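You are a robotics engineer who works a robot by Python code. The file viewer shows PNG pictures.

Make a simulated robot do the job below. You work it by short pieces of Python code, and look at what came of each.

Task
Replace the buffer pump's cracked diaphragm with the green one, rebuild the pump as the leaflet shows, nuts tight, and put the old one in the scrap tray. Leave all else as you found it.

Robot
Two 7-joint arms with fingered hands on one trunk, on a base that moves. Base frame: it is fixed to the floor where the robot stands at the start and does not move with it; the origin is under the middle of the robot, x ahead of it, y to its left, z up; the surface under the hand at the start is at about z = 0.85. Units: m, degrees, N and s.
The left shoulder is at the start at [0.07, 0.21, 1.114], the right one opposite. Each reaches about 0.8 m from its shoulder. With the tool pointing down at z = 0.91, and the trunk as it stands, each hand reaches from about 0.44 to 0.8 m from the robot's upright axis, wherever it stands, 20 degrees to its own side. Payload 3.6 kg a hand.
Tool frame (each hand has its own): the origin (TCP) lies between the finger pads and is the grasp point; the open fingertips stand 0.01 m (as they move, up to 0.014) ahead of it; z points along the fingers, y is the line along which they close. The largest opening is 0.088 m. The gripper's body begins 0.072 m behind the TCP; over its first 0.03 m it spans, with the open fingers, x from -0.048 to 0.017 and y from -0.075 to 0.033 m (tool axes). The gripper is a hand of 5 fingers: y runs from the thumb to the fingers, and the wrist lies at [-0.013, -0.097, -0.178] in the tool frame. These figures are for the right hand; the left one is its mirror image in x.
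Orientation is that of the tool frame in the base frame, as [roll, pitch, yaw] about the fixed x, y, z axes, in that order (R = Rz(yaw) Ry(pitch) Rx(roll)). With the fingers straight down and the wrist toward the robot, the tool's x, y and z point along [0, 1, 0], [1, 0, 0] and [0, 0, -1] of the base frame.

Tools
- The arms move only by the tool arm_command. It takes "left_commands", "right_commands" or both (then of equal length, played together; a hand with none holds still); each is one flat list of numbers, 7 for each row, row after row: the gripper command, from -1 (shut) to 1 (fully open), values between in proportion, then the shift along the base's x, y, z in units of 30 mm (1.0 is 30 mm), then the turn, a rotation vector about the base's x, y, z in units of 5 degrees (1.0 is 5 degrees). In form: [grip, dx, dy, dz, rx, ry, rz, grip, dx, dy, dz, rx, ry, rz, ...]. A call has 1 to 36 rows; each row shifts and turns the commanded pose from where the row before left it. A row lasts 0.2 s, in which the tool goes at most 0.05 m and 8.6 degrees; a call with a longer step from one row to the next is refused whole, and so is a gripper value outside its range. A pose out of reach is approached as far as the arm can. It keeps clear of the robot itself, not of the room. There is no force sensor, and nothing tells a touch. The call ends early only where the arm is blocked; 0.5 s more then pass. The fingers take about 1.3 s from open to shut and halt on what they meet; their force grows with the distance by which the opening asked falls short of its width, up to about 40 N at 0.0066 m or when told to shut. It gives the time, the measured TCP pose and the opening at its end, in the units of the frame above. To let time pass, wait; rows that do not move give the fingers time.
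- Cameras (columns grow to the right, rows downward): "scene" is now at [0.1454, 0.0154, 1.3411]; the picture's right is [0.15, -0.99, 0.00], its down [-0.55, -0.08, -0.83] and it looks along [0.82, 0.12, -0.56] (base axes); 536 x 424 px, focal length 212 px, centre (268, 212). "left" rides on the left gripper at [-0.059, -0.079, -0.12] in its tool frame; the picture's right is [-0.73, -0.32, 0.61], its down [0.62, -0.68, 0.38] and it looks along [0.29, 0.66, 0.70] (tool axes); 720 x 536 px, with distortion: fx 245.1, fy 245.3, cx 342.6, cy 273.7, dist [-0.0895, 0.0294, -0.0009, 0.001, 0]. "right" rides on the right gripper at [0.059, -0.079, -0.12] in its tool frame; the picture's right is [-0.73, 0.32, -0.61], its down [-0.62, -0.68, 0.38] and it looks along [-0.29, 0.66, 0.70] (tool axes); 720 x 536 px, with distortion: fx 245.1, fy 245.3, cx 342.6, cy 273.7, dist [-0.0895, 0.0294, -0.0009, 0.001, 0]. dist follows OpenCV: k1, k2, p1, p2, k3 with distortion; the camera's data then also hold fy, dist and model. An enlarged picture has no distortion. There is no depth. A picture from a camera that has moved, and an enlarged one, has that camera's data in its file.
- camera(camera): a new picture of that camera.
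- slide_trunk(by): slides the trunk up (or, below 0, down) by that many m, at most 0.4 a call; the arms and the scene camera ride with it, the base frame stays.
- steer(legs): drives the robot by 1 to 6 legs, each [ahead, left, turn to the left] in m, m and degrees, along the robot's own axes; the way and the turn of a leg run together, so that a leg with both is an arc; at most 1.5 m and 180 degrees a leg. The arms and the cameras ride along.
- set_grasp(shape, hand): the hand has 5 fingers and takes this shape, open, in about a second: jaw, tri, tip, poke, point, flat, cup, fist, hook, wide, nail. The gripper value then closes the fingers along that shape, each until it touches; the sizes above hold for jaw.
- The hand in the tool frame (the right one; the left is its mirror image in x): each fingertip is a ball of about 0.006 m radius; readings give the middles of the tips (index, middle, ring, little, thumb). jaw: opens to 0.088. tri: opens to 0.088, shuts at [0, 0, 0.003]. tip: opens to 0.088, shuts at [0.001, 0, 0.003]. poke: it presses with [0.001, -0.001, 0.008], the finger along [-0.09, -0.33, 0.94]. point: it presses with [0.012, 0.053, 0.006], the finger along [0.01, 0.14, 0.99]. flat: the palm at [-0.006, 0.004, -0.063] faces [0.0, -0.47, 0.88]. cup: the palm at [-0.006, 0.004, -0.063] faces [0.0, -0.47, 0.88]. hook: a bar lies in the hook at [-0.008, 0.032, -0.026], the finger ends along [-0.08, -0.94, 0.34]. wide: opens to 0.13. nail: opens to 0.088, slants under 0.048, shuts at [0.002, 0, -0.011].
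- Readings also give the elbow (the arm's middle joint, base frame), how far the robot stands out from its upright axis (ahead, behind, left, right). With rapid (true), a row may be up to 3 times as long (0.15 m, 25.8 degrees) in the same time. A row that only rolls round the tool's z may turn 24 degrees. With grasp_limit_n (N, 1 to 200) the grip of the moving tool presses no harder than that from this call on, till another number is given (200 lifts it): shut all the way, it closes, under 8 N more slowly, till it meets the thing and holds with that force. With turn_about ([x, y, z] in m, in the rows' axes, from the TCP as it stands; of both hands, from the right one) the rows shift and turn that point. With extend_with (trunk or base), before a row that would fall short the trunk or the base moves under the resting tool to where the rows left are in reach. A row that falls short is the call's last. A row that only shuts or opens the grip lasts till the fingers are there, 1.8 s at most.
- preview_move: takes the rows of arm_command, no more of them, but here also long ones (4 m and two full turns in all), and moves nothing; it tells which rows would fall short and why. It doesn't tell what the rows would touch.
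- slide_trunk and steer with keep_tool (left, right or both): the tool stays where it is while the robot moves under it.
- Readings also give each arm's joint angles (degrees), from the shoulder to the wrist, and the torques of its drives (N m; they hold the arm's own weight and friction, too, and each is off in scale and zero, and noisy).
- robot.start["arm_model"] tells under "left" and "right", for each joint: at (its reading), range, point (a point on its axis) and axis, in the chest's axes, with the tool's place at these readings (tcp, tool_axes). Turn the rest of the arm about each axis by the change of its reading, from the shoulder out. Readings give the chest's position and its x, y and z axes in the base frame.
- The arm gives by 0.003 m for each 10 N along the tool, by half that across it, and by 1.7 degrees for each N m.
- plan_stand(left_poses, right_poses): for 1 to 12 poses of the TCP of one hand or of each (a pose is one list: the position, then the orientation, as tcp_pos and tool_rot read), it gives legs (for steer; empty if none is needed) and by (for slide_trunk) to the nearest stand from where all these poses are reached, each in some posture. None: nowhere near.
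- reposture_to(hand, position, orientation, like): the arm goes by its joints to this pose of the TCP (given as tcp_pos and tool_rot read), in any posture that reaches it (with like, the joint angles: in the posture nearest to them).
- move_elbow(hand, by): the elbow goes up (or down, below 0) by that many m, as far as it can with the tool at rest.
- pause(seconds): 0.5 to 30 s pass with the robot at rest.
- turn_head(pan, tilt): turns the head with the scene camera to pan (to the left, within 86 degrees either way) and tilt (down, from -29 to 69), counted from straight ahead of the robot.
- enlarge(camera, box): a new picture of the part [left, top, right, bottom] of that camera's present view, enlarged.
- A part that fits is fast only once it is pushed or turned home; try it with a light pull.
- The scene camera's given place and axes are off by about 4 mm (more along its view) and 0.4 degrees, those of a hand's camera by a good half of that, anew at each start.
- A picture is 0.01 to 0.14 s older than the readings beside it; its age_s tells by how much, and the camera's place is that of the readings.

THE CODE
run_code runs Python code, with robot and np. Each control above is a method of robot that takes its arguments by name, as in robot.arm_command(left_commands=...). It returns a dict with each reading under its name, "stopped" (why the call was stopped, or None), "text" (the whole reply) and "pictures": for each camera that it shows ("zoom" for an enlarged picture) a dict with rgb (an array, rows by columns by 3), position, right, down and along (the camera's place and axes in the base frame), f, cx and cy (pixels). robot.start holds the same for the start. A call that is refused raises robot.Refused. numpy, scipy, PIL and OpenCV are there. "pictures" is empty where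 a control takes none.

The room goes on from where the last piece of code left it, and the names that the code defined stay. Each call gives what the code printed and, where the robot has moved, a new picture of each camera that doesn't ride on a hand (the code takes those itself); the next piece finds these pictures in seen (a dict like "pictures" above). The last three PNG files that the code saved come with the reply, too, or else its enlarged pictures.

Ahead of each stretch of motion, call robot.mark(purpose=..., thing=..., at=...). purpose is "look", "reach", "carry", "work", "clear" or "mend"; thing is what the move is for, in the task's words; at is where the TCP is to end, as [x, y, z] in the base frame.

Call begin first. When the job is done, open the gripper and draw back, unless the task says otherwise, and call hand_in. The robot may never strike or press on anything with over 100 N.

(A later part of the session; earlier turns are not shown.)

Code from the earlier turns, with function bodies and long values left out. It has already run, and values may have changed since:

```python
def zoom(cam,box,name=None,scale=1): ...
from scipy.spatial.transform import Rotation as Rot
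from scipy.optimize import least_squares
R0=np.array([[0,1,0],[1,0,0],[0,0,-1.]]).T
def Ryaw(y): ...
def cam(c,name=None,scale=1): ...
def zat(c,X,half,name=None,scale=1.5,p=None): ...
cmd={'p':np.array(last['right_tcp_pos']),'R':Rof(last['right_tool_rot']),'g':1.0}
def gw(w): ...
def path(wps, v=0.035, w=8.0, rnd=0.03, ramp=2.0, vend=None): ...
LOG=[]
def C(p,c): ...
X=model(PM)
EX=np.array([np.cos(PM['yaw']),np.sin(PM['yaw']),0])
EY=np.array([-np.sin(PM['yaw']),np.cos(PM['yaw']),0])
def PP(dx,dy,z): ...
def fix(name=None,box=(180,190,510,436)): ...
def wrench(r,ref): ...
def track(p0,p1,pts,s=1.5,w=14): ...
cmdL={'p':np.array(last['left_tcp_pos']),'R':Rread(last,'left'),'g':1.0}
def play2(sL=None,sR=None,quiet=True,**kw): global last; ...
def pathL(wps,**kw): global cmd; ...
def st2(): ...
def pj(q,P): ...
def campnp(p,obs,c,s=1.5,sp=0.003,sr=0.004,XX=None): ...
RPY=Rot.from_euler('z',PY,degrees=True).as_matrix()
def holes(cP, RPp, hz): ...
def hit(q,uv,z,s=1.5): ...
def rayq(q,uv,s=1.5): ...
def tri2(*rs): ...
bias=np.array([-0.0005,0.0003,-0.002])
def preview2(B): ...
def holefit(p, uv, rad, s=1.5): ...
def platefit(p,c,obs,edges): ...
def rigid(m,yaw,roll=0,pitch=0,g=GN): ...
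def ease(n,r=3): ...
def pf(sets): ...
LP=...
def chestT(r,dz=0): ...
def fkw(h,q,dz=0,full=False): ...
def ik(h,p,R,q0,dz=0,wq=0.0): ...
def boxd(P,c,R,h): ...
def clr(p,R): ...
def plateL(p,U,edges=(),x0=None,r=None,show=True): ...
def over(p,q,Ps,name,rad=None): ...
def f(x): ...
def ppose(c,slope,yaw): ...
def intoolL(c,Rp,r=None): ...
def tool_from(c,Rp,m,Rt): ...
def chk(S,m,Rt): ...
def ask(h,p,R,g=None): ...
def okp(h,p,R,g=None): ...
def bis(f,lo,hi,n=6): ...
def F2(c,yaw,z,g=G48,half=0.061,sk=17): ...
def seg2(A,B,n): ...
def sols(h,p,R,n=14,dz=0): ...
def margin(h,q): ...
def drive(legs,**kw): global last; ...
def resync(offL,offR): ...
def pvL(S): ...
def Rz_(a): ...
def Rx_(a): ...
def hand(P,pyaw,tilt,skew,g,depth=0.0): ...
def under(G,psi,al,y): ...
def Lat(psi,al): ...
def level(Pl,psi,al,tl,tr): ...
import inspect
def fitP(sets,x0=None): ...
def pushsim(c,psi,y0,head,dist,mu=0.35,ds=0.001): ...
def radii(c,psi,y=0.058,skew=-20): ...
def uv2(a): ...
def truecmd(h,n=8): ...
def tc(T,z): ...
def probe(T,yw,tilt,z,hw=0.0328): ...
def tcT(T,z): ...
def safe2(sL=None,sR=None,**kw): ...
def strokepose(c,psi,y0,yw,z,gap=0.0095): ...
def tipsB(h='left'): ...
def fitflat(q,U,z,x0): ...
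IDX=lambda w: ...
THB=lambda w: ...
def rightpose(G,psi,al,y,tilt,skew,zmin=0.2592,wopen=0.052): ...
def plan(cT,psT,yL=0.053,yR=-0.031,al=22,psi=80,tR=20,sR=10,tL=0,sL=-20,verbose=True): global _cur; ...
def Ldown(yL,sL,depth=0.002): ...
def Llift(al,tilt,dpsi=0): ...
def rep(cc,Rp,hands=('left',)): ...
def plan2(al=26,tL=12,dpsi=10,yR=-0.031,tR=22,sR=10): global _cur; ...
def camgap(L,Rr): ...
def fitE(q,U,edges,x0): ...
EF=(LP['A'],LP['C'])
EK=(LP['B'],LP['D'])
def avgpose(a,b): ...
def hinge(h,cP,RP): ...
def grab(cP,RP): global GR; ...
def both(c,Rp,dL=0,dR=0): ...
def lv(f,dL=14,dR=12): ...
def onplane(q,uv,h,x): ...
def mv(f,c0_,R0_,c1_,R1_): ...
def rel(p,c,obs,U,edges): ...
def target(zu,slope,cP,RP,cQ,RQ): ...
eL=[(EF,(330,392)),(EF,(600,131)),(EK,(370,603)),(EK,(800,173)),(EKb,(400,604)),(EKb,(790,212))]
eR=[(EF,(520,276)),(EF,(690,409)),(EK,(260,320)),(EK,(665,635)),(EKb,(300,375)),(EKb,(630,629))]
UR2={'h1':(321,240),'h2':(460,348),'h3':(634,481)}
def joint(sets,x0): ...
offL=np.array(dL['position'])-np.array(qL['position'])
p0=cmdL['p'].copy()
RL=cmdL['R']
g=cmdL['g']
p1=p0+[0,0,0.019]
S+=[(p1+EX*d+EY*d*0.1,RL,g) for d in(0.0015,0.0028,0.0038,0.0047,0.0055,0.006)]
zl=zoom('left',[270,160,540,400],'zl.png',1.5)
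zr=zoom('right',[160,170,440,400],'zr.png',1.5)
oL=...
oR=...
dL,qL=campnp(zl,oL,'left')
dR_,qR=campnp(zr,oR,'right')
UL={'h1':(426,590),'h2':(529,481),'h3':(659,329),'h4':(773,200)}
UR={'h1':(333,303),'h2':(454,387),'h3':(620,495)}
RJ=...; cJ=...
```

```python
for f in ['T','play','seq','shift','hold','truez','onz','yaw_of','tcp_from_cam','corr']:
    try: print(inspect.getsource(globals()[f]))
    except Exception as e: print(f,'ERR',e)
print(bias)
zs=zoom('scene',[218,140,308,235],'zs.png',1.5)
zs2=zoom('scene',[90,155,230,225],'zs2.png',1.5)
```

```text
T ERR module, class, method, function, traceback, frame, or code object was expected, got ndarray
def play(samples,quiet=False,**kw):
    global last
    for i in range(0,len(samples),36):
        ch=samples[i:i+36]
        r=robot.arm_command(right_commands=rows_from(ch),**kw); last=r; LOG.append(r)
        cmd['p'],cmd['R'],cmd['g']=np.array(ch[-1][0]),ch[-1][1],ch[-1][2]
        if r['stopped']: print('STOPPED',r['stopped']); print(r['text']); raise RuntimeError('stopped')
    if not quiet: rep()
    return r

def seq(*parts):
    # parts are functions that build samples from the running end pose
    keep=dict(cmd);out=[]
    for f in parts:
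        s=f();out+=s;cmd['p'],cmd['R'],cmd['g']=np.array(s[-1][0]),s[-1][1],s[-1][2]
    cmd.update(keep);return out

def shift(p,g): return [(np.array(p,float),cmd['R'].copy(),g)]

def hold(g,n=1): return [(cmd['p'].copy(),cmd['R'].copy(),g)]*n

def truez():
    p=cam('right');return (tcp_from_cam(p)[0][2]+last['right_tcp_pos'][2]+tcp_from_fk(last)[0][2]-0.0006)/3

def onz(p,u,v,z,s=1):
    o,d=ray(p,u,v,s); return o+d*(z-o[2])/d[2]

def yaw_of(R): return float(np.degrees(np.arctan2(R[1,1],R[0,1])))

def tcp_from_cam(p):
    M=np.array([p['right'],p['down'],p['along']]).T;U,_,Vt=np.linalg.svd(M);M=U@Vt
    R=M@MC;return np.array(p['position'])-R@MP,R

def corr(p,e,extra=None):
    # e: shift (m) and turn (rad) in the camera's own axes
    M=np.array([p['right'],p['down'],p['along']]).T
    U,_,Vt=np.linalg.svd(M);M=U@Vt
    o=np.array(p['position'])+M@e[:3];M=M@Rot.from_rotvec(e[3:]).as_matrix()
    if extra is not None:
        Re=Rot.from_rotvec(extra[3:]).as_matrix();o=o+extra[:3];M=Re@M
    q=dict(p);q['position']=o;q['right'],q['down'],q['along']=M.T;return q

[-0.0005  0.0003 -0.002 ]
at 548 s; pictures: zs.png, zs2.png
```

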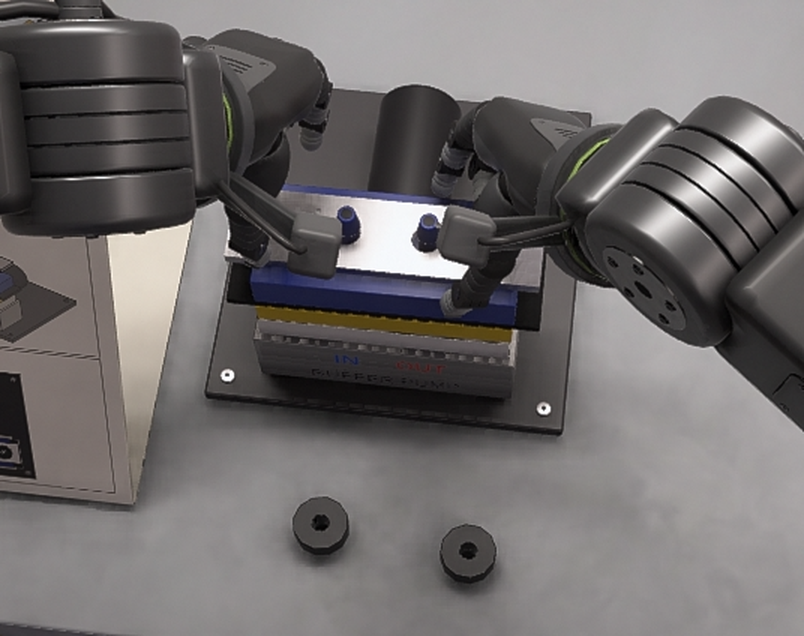

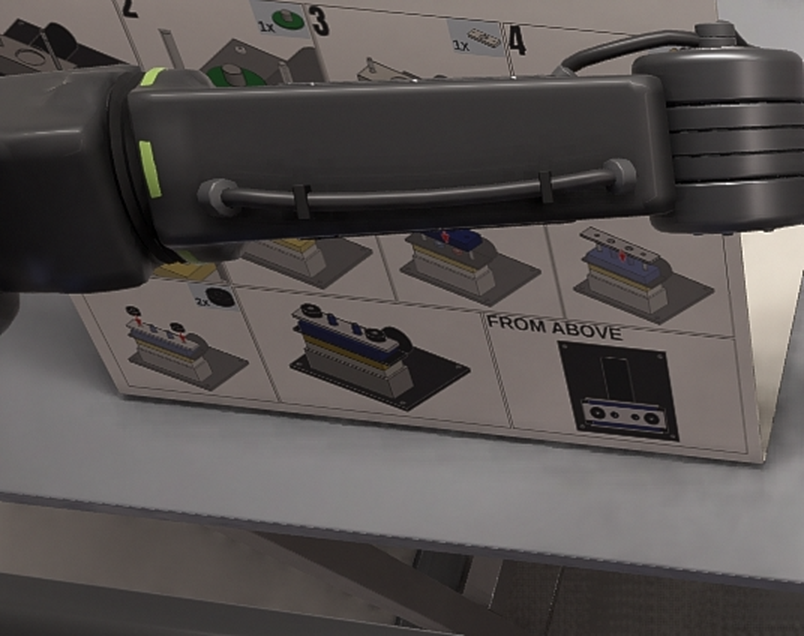

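```python
dS,qS=campnp(zs,{'scFL':(227,375),'scFR':(544,409),'bFL':(206,394),'bFR':(562,430),'barbL':(346,213),'barbR':(428,221)},'scene')
NL=hit(dS,(320,522),0.8665); NR=hit(dS,(468,550),0.8665); print(NL,NR)
cmdL['p']=truecmd('left',3); cmd['p']=truecmd('right',3)
LREST=np.array([0.42,0.47,1.08])
SL=pathL([(cmdL['p']+[0,0.004,0.04],cmdL['R'],cmdL['g']),(np.array([0.52,0.32,1.06]),Ryaw(-25),0.6),(LREST,Ryaw(-35),1.0)],v=0.03,w=6,rnd=0.03)
YP=20
SR_=path([(cmd['p']-cmd['R'][:,2]*0.05,cmd['R'],cmd['g']),(np.array([0.55,0.19,1.02]),Rz_(8)@Rx_(8)@Rz_(8)@R0,0.5),(np.r_[NL[:2]-[0.002,0.002],0.93],Ryaw(YP),1.0)],v=0.022,w=6,rnd=0.03)
SR_=[(cmd['p'],cmd['R'],cmd['g'])]+SR_
n=max(len(SL),len(SR_)); SL+=[SL[-1]]*(n-len(SL)); SR_+=[SR_[-1]]*(n-len(SR_))
print(n,[round(float(camgap(l,r)),3) for l,r in zip(SL,SR_)])
ext=[(np.r_[NL[:2],0.8645],Ryaw(YP),1.0),(np.r_[NL[:2],1.0],Ryaw(YP),1.0),(np.r_[X['studL'][:2],1.0],Ryaw(60),1.0)]+[(np.r_[X['studL'][:2],0.974],Ryaw(y),1.0) for y in(60,30,0,-34,10,60)]+[(np.r_[X['studR'][:2],0.974],Ryaw(y),1.0) for y in(50,20,-20,-58,0,50)]
print(preview2(list(zip(SL+[SL[-1]]*len(ext),SR_+ext))))
```

```text
scene corr mm [-0.1  0.9 -0.2] deg [ 0.06 -0.01 -0.06] res {'scFL': [0.7, 0.2], 'scFR': [0.0, -0.7], 'bFL': [-0.6, -0.6], 'bFR': [0.1, 0.9], 'barbL': [-0.1, 0.0], 'barbR': [-0.2, 0.2]}
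[0.4975 0.2421 0.8665] [0.4928 0.1631 0.8665]
left true-cmd mm [ 0.2 -0.4 -0. ] rot [-0.22 -0.2  -0.71] reading-true [ 0.2 -0.5 -0.1]
right true-cmd mm [-0.2 -0.5 -0. ] rot [ 0.06  0.37 -0.43] reading-true [-0.1  0.8  0.2]
15 [0.057, 0.066, 0.086, 0.114, 0.132, 0.139, 0.145, 0.154, 0.171, 0.193, 0.216, 0.24, 0.257, 0.262, 0.261]
every row is in reach
left fingertips at the last pose, as now bent (base frame): [[0.447, 0.451, 1.077], [0.421, 0.478, 1.12], [0.428, 0.49, 1.127], [0.432, 0.5, 1.132], [0.391, 0.491, 1.078]]
right fingertips at the last pose, as now bent (base frame): [[0.639, 0.195, 0.971], [0.621, 0.162, 1.014], [0.63, 0.151, 1.021], [0.637, 0.144, 1.026], [0.596, 0.143, 0.972]]
at 548 s; pictures: scene
```

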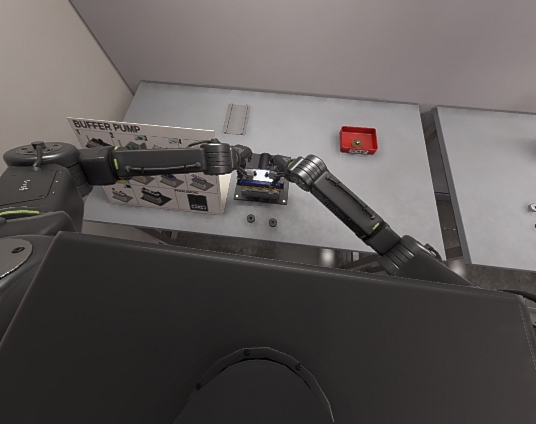

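```python
robot.mark(purpose='reach',thing='nut',at=[float(x) for x in SR_[-1][0]])
play2(SL,SR_)
last=robot.set_grasp(shape='tri',hand='right'); LOG.append(last); cmd['g']=1.0
st2()
zr=zoom('right',[190,170,490,400],'zr.png',1.5)
pl=cam('left','l.png',1.5)
```

```text
left 553.7 [0.4201, 0.4694, 1.0805] -cmd [ 0.1 -0.6  0.5] rot [ 0.1  0.1 -0. ] w 0.0832 [[-0.4, 49.4, 1.5], [0.0, -49.9, 1.1]] [42.2, 112.8, -86.6, 141.3, 58.9, -14.5, 8.4]
right 553.7 [0.4972, 0.2415, 0.9291] -cmd [ 1.7  1.4 -0.9] rot [ 0.1 -0.1 -0.4] w 0.0798 [[6.6, 49.2, 1.8], [0.3, -51.3, 0.9]] [23.3, 9.6, -78.1, 101.2, -7.5, -77.7, 62.4]
at 554 s; pictures: scene, zr.png, l.png
```

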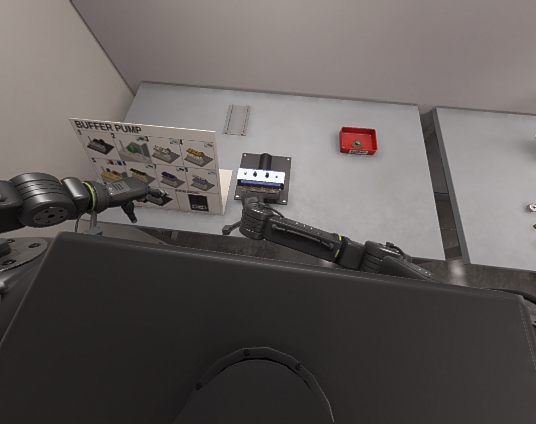

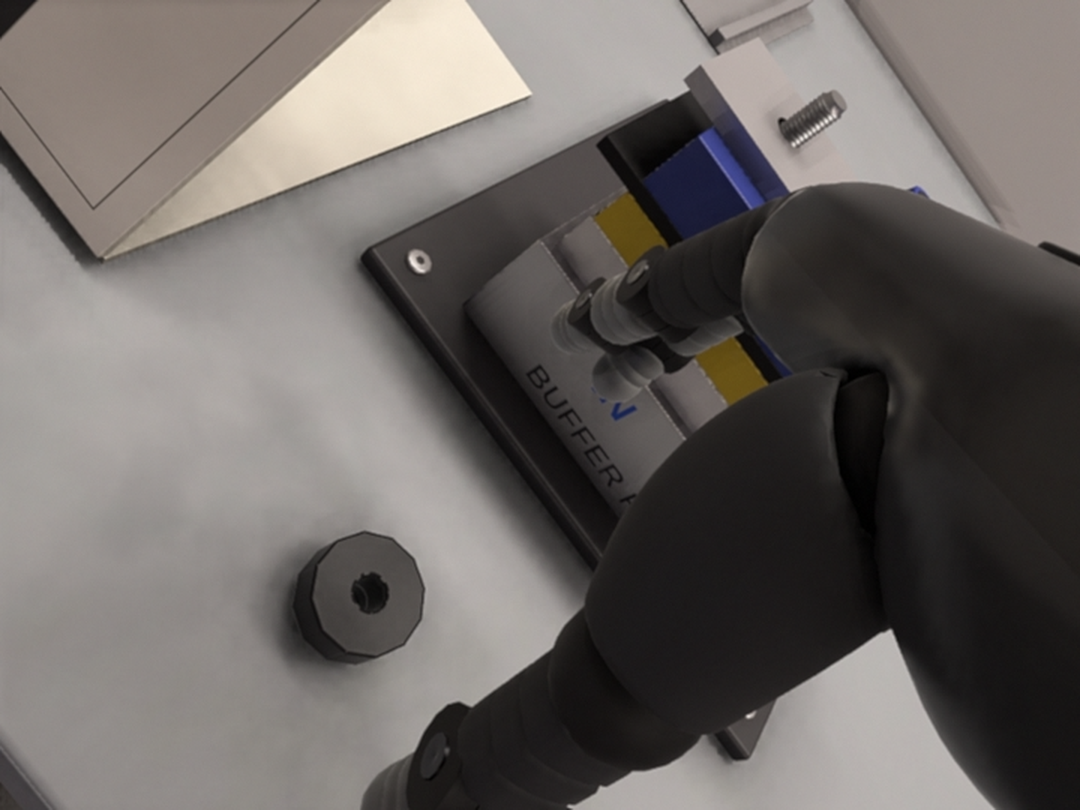

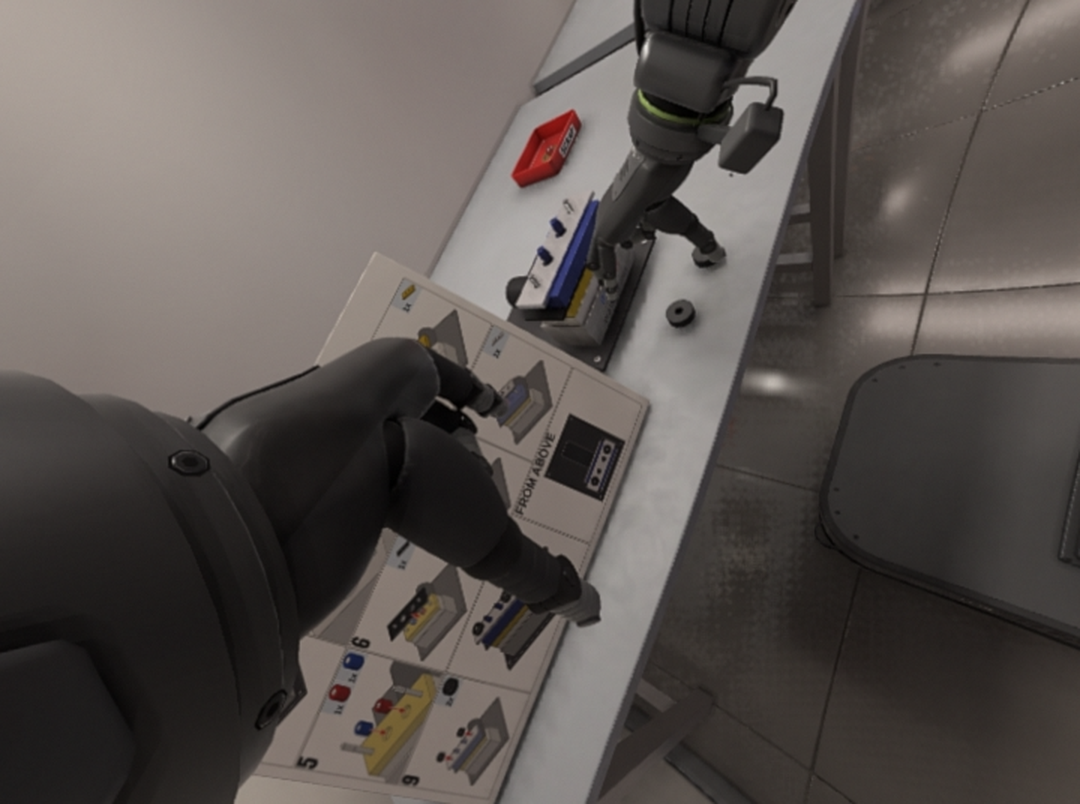

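```python
def nutpose(q,V,z0,R=0.015):
    def f(x):
        Y=np.array([hit(q,uv,x[2]) for uv in V]); d=Y[:,:2]-x[:2]; a=np.arctan2(d[:,1],d[:,0]); ph=np.angle(np.exp(12j*a).mean())/12
        a2=ph+np.round((a-ph)/(np.pi/6))*np.pi/6
        return (d-R*np.c_[np.cos(a2),np.sin(a2)]).ravel()*1000,np.degrees(ph)
    c=np.mean([hit(q,uv,z0) for uv in V],0)
    s=least_squares(lambda x:f(x)[0],c,x_scale=1e-3); print('nut top',np.round(s.x,4),'vertex phase',round(f(s.x)[1],1),'res',round(np.abs(s.fun).max(),2)); return s.x,f(s.x)[1]
V=[(362,531),(392,539),(415,561),(425,591),(421,620),(403,645),(376,657),(347,650),(323,628),(311,598),(315,567),(334,542)]
d,q=campnp(zr,{'scFL':(419,261),'studL':(838,100),'bFL':(369,249)},'right')
n1,ph=nutpose(q,V,0.866); n2,_=nutpose(d,V,0.866)
print(hit(q,(370,593),0.8665),hit(d,(370,593),0.8665))
print(np.round(np.array(last['right_fingertips'])*1000,1).tolist())
for r in LOG:
    if r.get('right_shape')=='tri' and r['time']<200 and 0.02<r['right_grip_width']<0.034: 
        k=(r['time'],r['right_tcp_pos'],r['right_grip_width'],np.round(np.array(r['right_fingertips'])[[0,1,4]]*1000,1).tolist())
        if r['right_tcp_pos'][2]<0.9 or r['time']<30: print(k)
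```

```text
right corr mm [-0.9  0.5  0.8] deg [ 0.03 -0.    0.01] res {'scFL': [0.6, -0.1], 'studL': [0.0, 0.0], 'bFL': [-0.6, 0.1]}
nut top [0.5007 0.2402 0.8604] vertex phase -3.7 res 0.69
nut top [0.4999 0.2407 0.8612] vertex phase -3.7 res 0.69
[0.4977 0.2412 0.8665] [0.4972 0.2416 0.8665]
[[6.6, 49.2, 1.8], [-7.6, 45.1, 2.6], [-20.7, -6.5, -46.8], [-31.3, -7.0, -51.9], [0.3, -51.3, 0.9]]
(12.7, [0.6179, 0.1706, 0.9724], 0.0203, [[7.0, 16.7, 2.8], [-7.1, 16.5, 2.8], [1.8, -17.5, 2.1]])
(14.6, [0.6174, 0.1706, 0.9726], 0.021, [[7.8, 16.3, 3.5], [-8.0, 17.0, 2.6], [0.3, -17.1, 1.8]])
(21.2, [0.6199, 0.1712, 0.972], 0.0209, [[1.5, 16.9, 2.1], [-9.7, 14.7, 1.9], [5.2, -13.3, 1.4]])
(29.7, [0.6164, 0.1695, 0.9742], 0.022, [[8.8, 16.2, 2.7], [-8.2, 17.0, 2.8], [0.6, -16.6, 2.5]])
(79.8, [0.5048, 0.1648, 0.8648], 0.0212, [[6.8, 15.2, 3.0], [-6.8, 16.3, 3.0], [-0.6, -17.9, 2.0]])
(153.2, [0.5048, 0.236, 0.8637], 0.0222, [[7.2, 17.5, 3.1], [-8.4, 15.7, 2.9], [0.0, -17.8, 2.3]])
at 554 s; pictures: none, as the robot has not moved
```

```python
GO=gw(0.038); GC=gw(0.019); G44=gw(0.046)
pN=np.array([0.4977-0.0012,0.2412-0.001,0.8648]); Rn=Ryaw(41.3)
S=path([(pN+[0,0,0.022],Rn,G44),(pN,Rn,G44)],v=0.014,w=6,rnd=0.01)
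robot.mark(purpose='reach',thing='nut',at=[float(x) for x in pN])
safe2(None,S,grasp_limit_n=12)
st2()
e=np.array(last['right_tcp_pos'])-[0.4977,0.2412,0.8645]; print(np.round(e*1000,1))
assert np.abs(e).max()<0.0025
play2(None,[(pN,Rn,GC)],grasp_limit_n=12)
st2(); print(np.round(np.array(last['right_fingertips'])*1000,1).tolist())
zr=fix('zr.png')
```

```text
left 556.0 [0.4202, 0.4693, 1.0805] -cmd [ 0.2 -0.7  0.5] rot [ 0.1  0.1 -0. ] w 0.0832 [[-0.4, 49.4, 1.5], [0.0, -49.9, 1.1]] [41.6, 113.3, -85.7, 141.6, 60.0, -14.4, 7.7]
right 556.0 [0.4966, 0.2396, 0.8661] -cmd [ 0.1 -0.6  1.3] rot [ 0.1  0.1 -0.3] w 0.046 [[7.5, 29.0, 3.6], [-0.1, -30.1, 3.8]] [27.4, 13.4, -83.9, 91.1, 1.8, -54.3, 48.7]
[-1.1 -1.6  1.6]
left 557.3 [0.4201, 0.4693, 1.0805] -cmd [ 0.1 -0.7  0.5] rot [ 0.1  0.1 -0. ] w 0.0832 [[-0.4, 49.4, 1.5], [0.0, -49.9, 1.1]] [41.6, 113.3, -85.7, 141.6, 60.0, -14.4, 7.7]
right 557.3 [0.4965, 0.2397, 0.866] -cmd [ 0.  -0.5  1.2] rot [ 0.   0.1 -0.3] w 0.024 [[6.8, 17.9, 3.7], [0.0, -17.0, 2.0]] [27.4, 13.4, -83.9, 91.1, 1.8, -54.3, 48.7]
[[6.8, 17.9, 3.7], [-6.9, 16.9, 2.9], [-20.9, -6.0, -50.0], [-30.5, -6.6, -54.8], [0.0, -17.0, 2.0]]
at 557 s; pictures: scene, zr.png
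```

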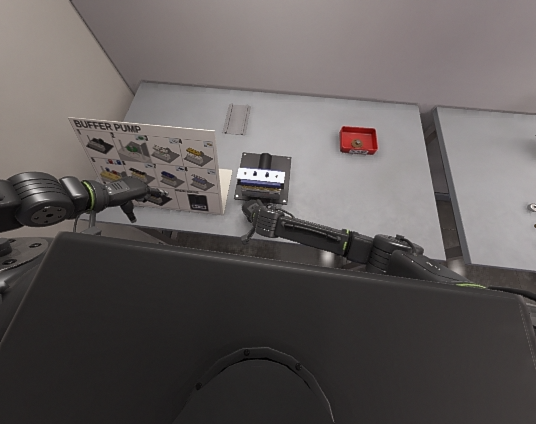

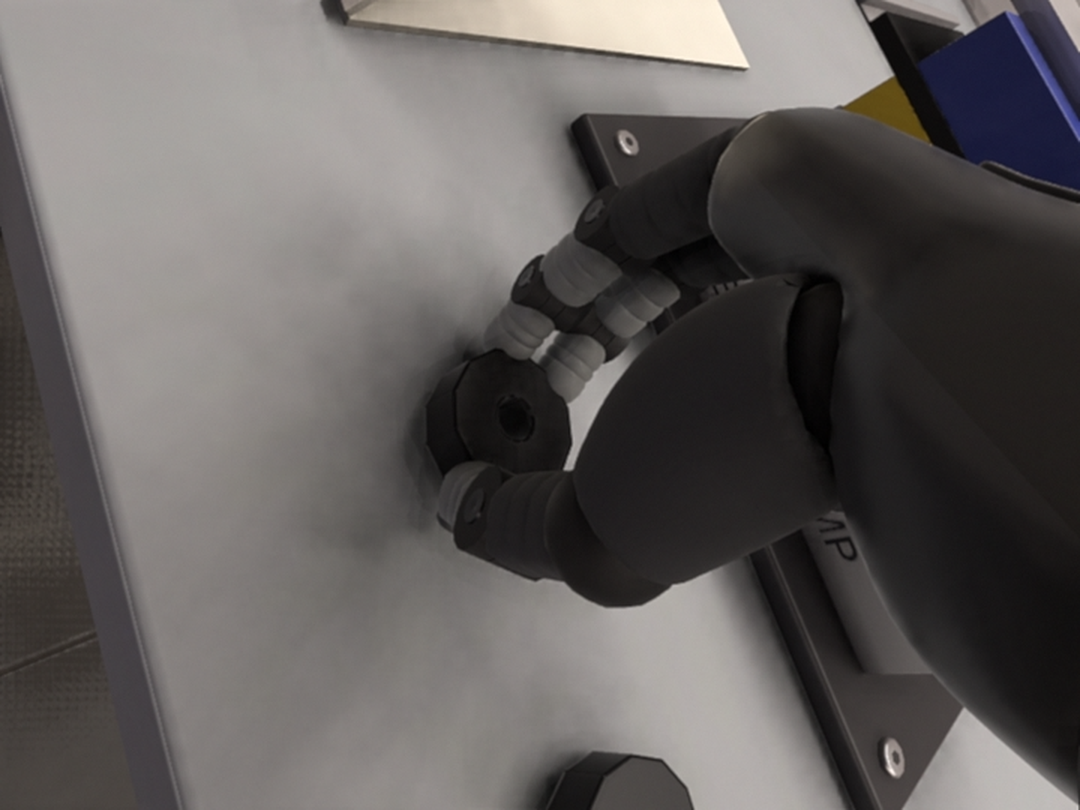

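```python
SLs=np.array(X['studL']); SRs=np.array(X['studR'])
pS=np.r_[SLs[:2]+[0.0008,-0.0018],0.998]; Rs=Ryaw(55)
S=path([(pN+[0.004,0.002,0.09],Ryaw(45),GC),(np.r_[0.555,0.258,1.012],Ryaw(51),GC),(np.r_[pS[:2],1.008],Rs,GC),(pS,Rs,GC)],v=0.024,w=6,rnd=0.025)
robot.mark(purpose='carry',thing='nut',at=[float(x) for x in pS])
safe2(None,S)
st2(); print(np.round(np.array(last['right_fingertips'])*1000,1).tolist())
zr=fix('zr.png'); zr2=zoom('right',[285,275,385,350],'zr2.png',1.5); zl=zat('left',SLs+[0,0,0.01],32,'zl.png')
```

```text
left 560.4 [0.42, 0.4694, 1.0806] -cmd [ 0.  -0.6  0.6] rot [0.1 0.  0. ] w 0.0832 [[-0.4, 49.4, 1.5], [0.0, -49.9, 1.1]] [41.7, 113.4, -85.9, 141.7, 59.7, -14.3, 7.8]
right 560.4 [0.6181, 0.2712, 0.9982] -cmd [1.7 0.3 0.2] rot [ 0.3  0.  -0.4] w 0.0232 [[6.8, 17.9, 3.7], [1.0, -16.7, 1.6]] [49.6, 8.8, -76.5, 85.9, 37.7, -56.5, 20.5]
[[6.8, 17.9, 3.7], [-6.9, 16.9, 2.9], [-20.5, -3.8, -55.1], [-30.7, -4.1, -59.3], [1.0, -16.7, 1.6]]
at 560 s; pictures: scene, zr.png, zr2.png, zl.png
```

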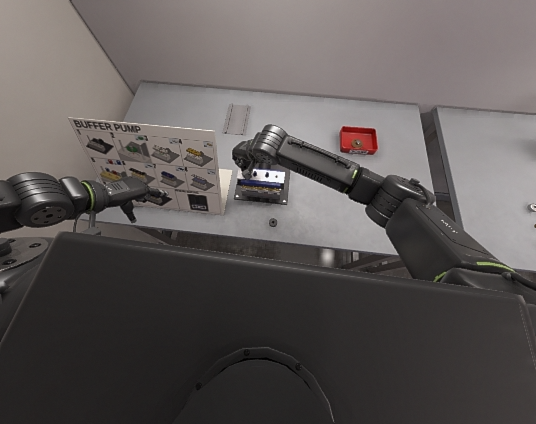

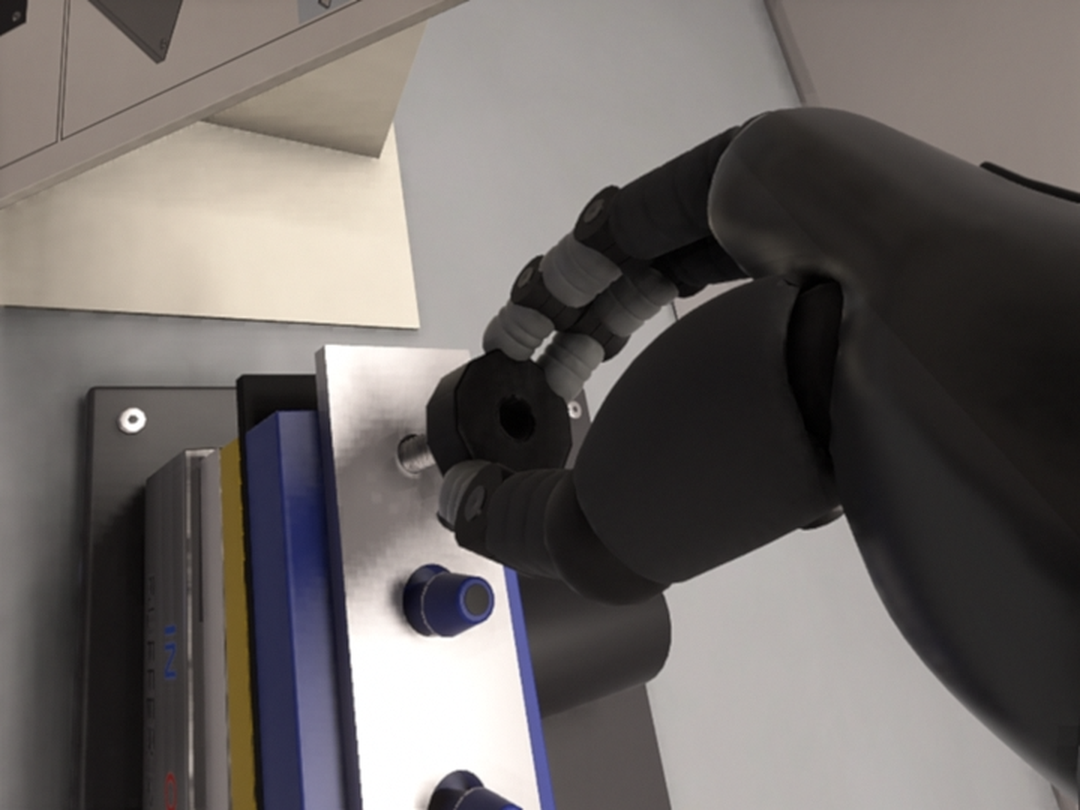

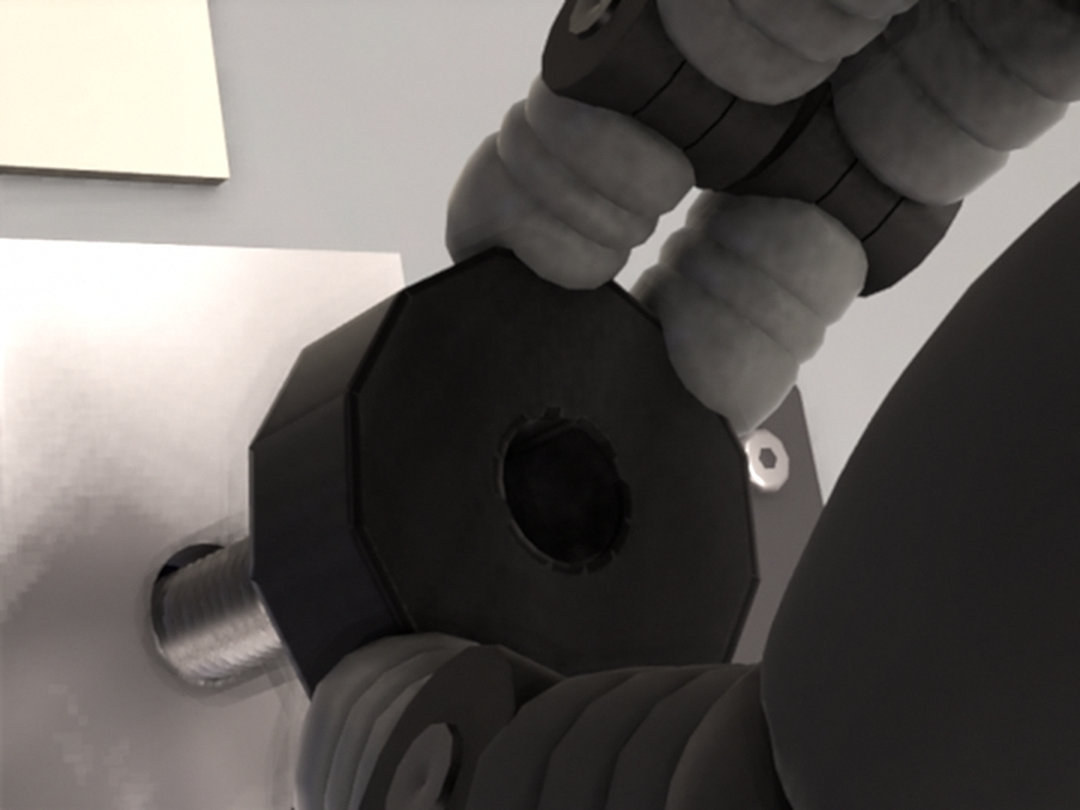

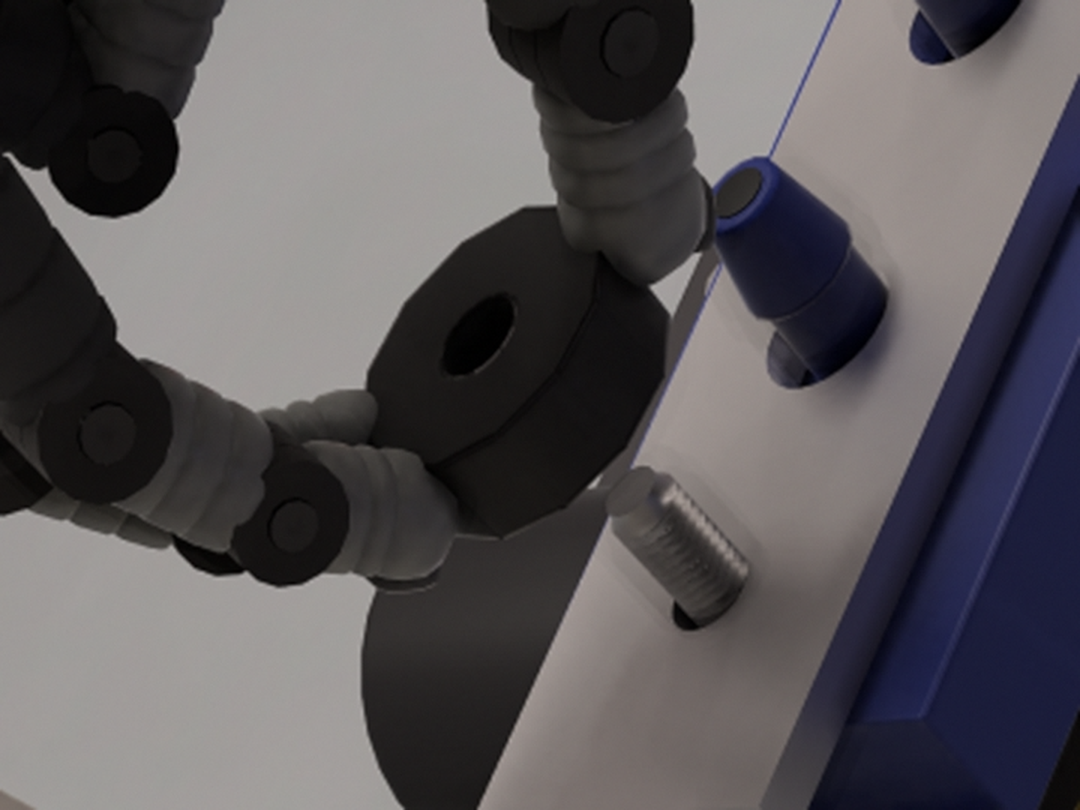

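```python
def carry(d,q,p2,c):
    q2=C(p2,c); M0=np.array([q['right'],q['down'],q['along']]).T; M1=np.array([d['right'],d['down'],d['along']]).T; Rr=M1@np.linalg.inv(M0)
    o=dict(q2); o['position']=np.array(q2['position'])+np.array(d['position'])-np.array(q['position'])
    for k in('right','down','along'): o[k]=Rr@np.array(q2[k])
    return o
d,q=campnp(zr,{'scFL':(132,419),'barbL':(477,599),'scBL':(575,409),'hFL':(187,451),'bFL':(90,388)},'right')
d2=carry(d,q,zr2,'right')
dl,ql=campnp(zl,{'studL':(630,493),'barbL':(740,192)},'left',sp=0.003,sr=0.002)
P,e=tri2(rayq(d2,(563,490)),rayq(dl,(479,335))); print(np.round((P-SLs)*1000,1),e)
print('stud check: right-cam pixel of stud axis at plate top',pj(d2,np.r_[SLs[:2],0.961])*1.5)
for z in(0.9975,0.9985,0.9995,1.0005): print(z,np.round((hit(d2,(563,490),z)-SLs)[:2]*1000,1),np.round((hit(dl,(479,335),z)-SLs)[:2]*1000,1))
```

```text
right corr mm [ 0.7 -0.2  0. ] deg [-0.16 -0.03 -0.05] res {'scFL': [0.4, 0.7], 'barbL': [0.7, -0.1], 'scBL': [-0.3, 0.1], 'hFL': [-2.5, -0.5], 'bFL': [1.6, 0.1]}
left corr mm [ 6.  -1.9 -2.1] deg [-0.08 -0.01  0.13] res {'studL': [2.2, -0.3], 'barbL': [-2.2, 0.3]}
[ 1.9 -0.4 22.8] [0.08, 0.08]
stud check: right-cam pixel of stud axis at plate top [203.9909 629.4313]
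0.9975 [3.2 0.1] [ 4.1 -1.9]
0.9985 [ 2.4 -0.2] [ 2.6 -0.9]
0.9995 [ 1.7 -0.4] [1.2 0. ]
1.0005 [ 0.9 -0.7] [-0.3  1. ]
at 560 s; pictures: none, as the robot has not moved
```

```python
tgt=np.array(last['right_tcp_pos'])[:2]-(P-SLs)[:2]; print(tgt)
p1=np.r_[cmd['p'][:2]+[-0.0012,0.0004],0.9915]
S=[(cmd['p']+(p1-cmd['p'])*f,Rs,GC) for f in(0.35,0.8,1.0)]
robot.mark(purpose='carry',thing='nut',at=[float(p1[0]),float(p1[1]),0.979])
safe2(None,S); st2(); print(np.round((np.array(last['right_tcp_pos'])[:2]-tgt)*1000,1))
zr=fix(); zr2=zoom('right',[285,275,385,350],'zr2.png',1.5); zl=zat('left',SLs+[0,0,0.01],32,'zl.png')
```

```text
[0.6162 0.2716]
left 562.0 [0.4202, 0.4694, 1.0805] -cmd [ 0.2 -0.6  0.5] rot [ 0.1  0.1 -0. ] w 0.0832 [[-0.4, 49.4, 1.5], [0.0, -49.9, 1.1]] [41.7, 113.4, -85.9, 141.6, 59.8, -14.3, 7.8]
right 562.0 [0.6153, 0.2716, 0.9912] -cmd [ 0.1  0.3 -0.3] rot [ 0.2 -0.  -0.4] w 0.0232 [[6.8, 17.9, 3.7], [1.0, -16.7, 1.6]] [48.8, 8.9, -76.9, 85.7, 36.8, -55.8, 20.7]
[-0.9  0. ]
at 562 s; pictures: scene, zr2.png, zl.png
```

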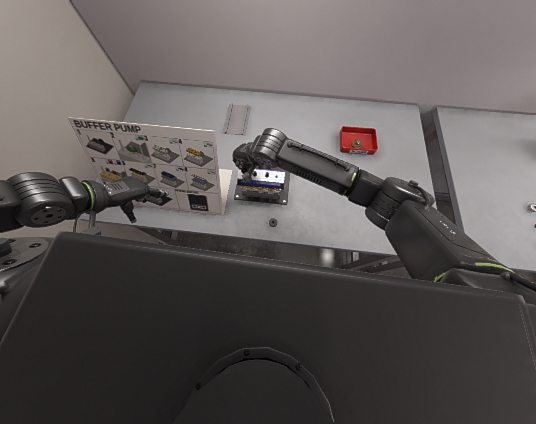

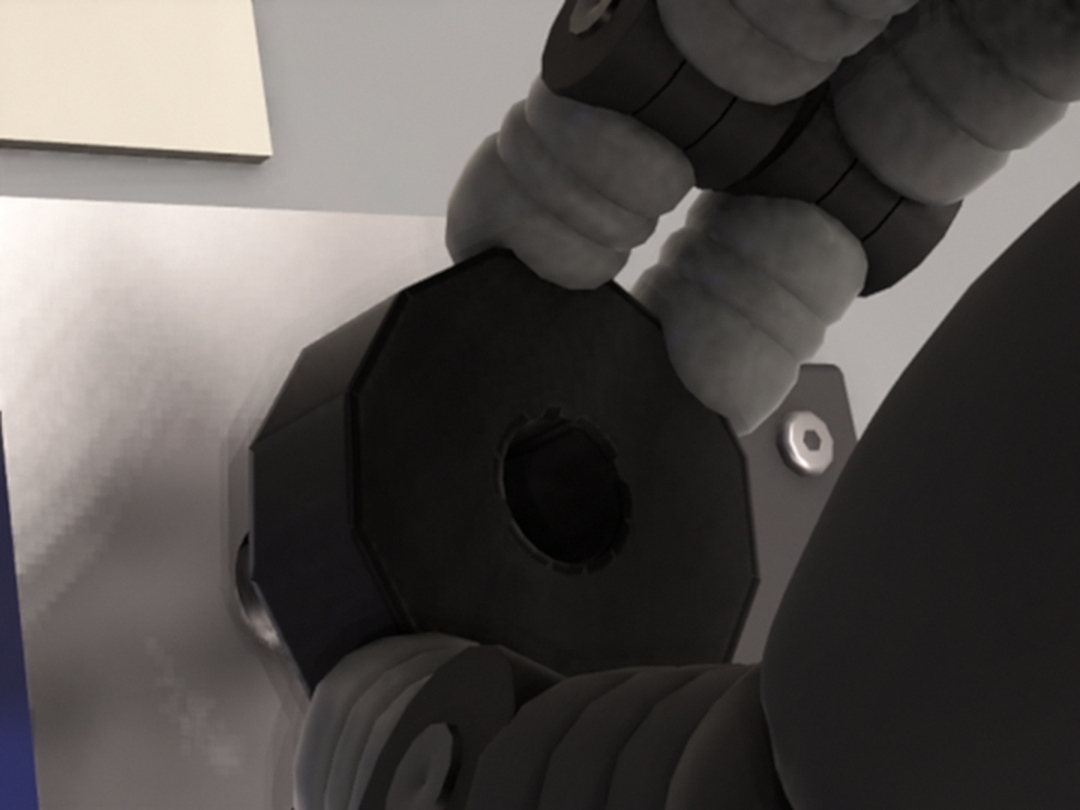

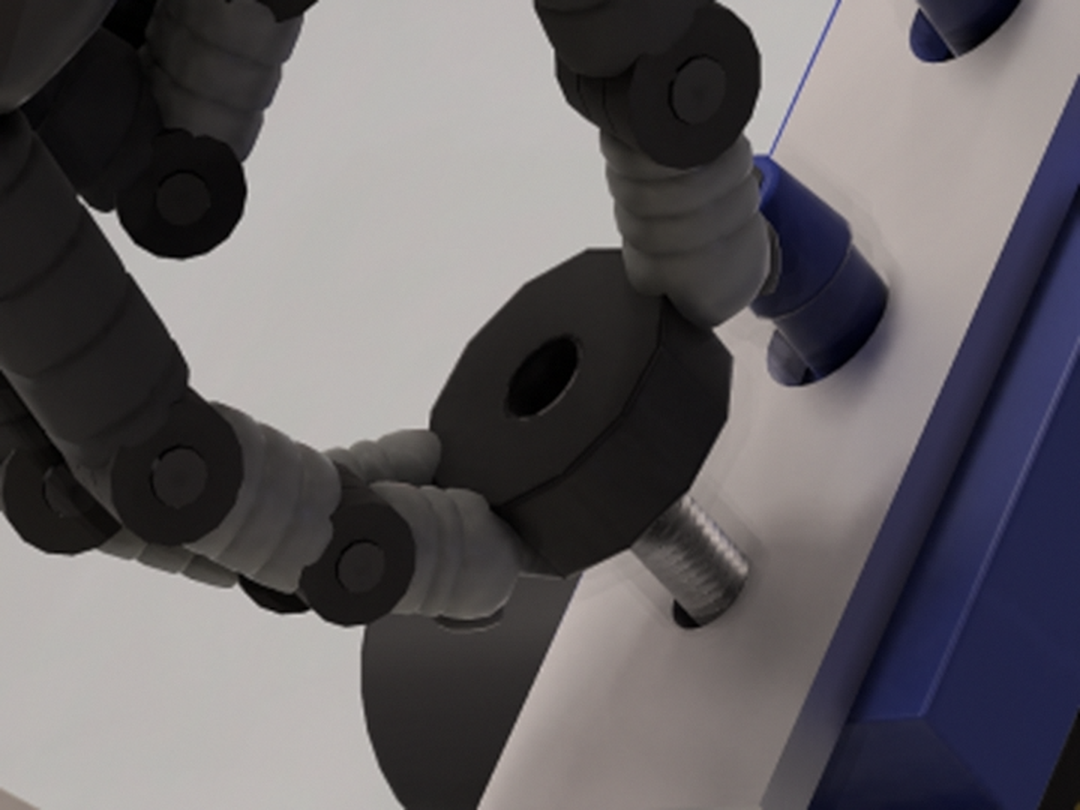

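```python
d,q=campnp(zr,track(zr_prev if 'zr_prev' in globals() else zr,zr,{}) or {'scBL':(0,0)},'right') if False else (None,None)
for z in(0.9915,0.992,0.9925): print(z,np.round((hit(dl,(544,377),z)-SLs)[:2]*1000,1))
ref=dict(last)
p2=np.r_[cmd['p'][:2]+[0.0004,0],0.9845]
S=[(np.r_[p2[:2],z],Rs,GC) for z in(0.9905,0.989,0.9875,0.986,0.9845)]
o=hit(dl,(544,377),0.9921)-SLs; assert np.hypot(o[0]+0.0004,o[1])<0.0012,o
safe2(None,S); st2(); print('wrench',np.round(wrench(last,ref),2))
zr2=zoom('right',[285,275,385,350],'zr2.png',1.5); zl=zat('left',SLs+[0,0,0.01],32,'zl.png')
```

```text
0.9915 [ 0.2 -1.5]
0.992 [-0.5 -1. ]
0.9925 [-1.2 -0.6]
left 563.5 [0.4203, 0.4697, 1.0804] -cmd [ 0.3 -0.3  0.4] rot [ 0.1  0.1 -0. ] w 0.0832 [[-0.4, 49.4, 1.5], [0.0, -49.9, 1.1]] [41.7, 113.4, -85.9, 141.7, 59.7, -14.4, 7.9]
right 563.5 [0.6151, 0.271, 0.9853] -cmd [-0.5 -0.3  0.8] rot [ 0.3  0.  -0.4] w 0.0231 [[6.8, 17.9, 3.7], [1.0, -16.7, 1.6]] [48.4, 8.8, -77.0, 84.7, 36.7, -54.9, 20.3]
wrench [ 0.38 -1.13 -0.69 -0.03 -0.01 -0.01]
at 564 s; pictures: scene, zr2.png, zl.png
```

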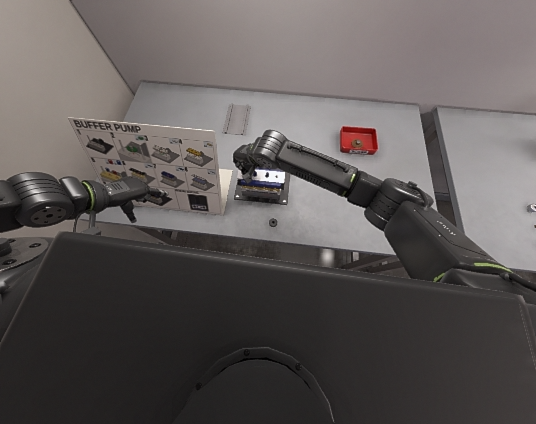

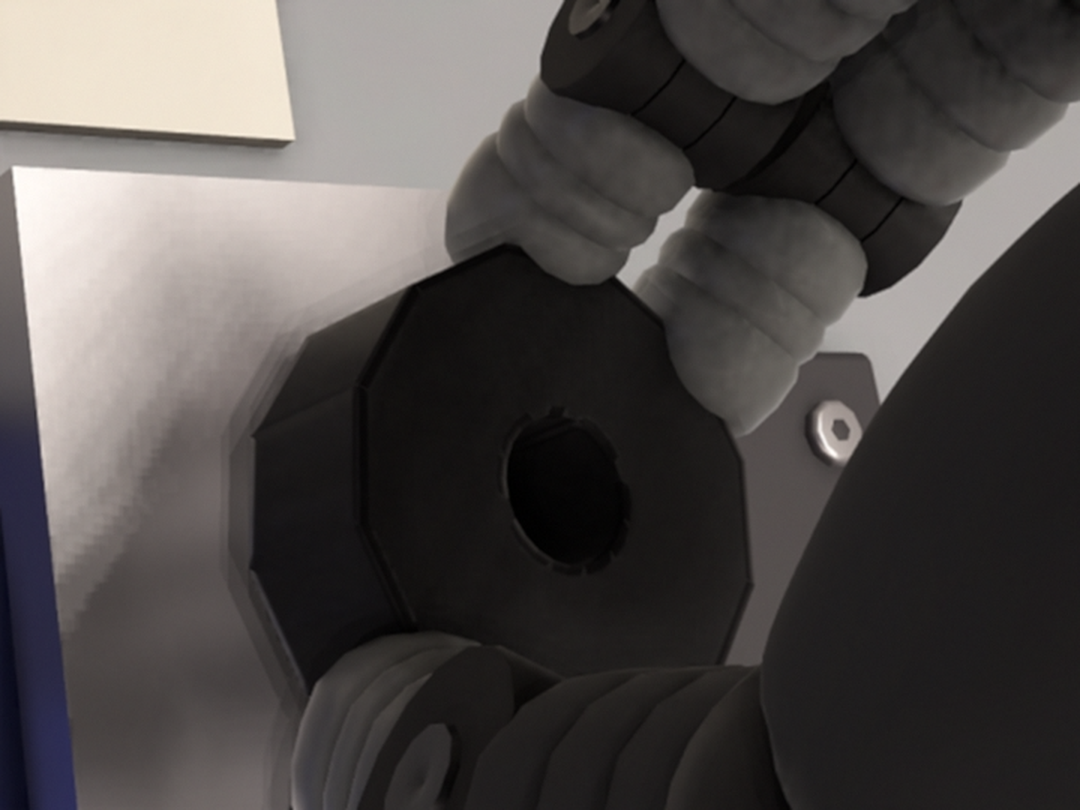

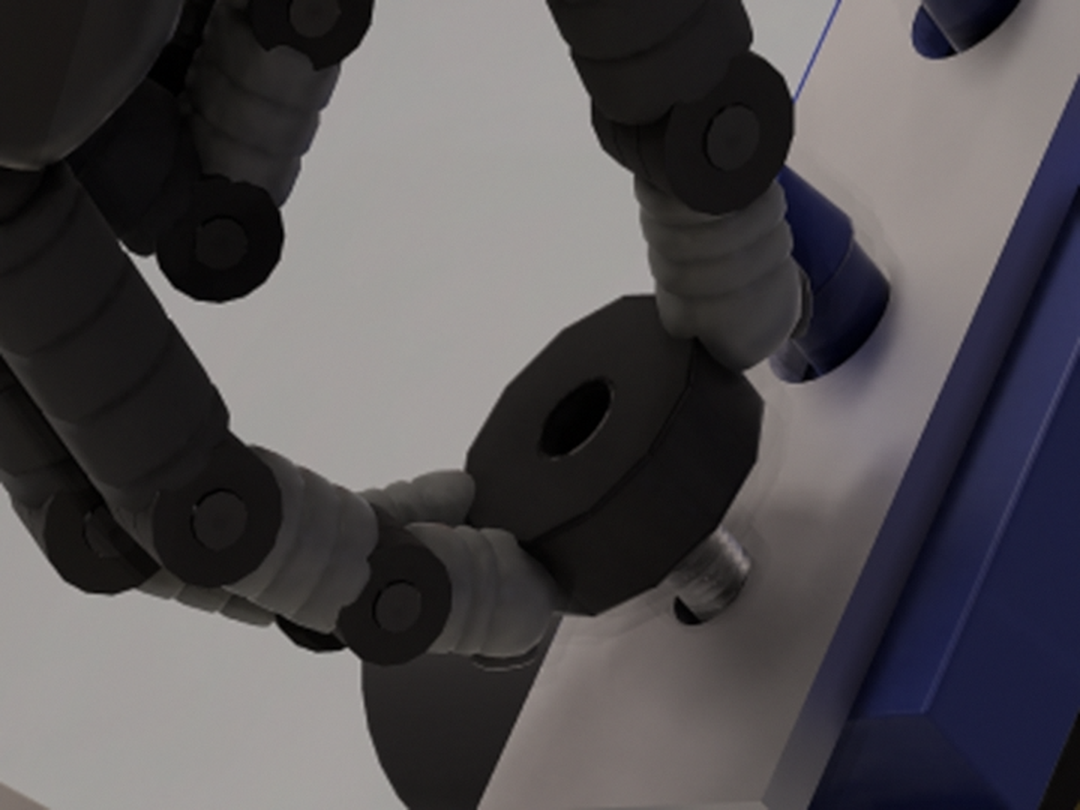

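```python
p2=np.r_[cmd['p'][:2]+[0.0003,0.0003],0.9778]
S=[(np.r_[p2[:2],z],Rs,GC) for z in(0.9828,0.981,0.9792,0.9778)]
safe2(None,S); st2(); print('wrench',np.round(wrench(last,ref),2))
zr2=zoom('right',[285,275,385,350],'zr2.png',1.5); zl=zat('left',SLs+[0,0,0.01],32,'zl.png')
```

```text
left 564.7 [0.4197, 0.4694, 1.0806] -cmd [-0.3 -0.6  0.6] rot [ 0.1  0.1 -0. ] w 0.0832 [[-0.4, 49.4, 1.5], [0.0, -49.9, 1.1]] [41.6, 113.4, -85.7, 141.7, 59.9, -14.4, 7.8]
right 564.7 [0.6143, 0.2729, 0.9795] -cmd [-1.6  1.3  1.7] rot [ 0.4 -0.1 -0.2] w 0.023 [[6.8, 17.9, 3.7], [1.0, -16.7, 1.6]] [48.7, 8.6, -78.3, 83.7, 36.7, -53.4, 20.8]
wrench [ 1.73 -1.39 -3.37  0.    0.08  0.03]
at 565 s; pictures: scene, zr2.png, zl.png
```

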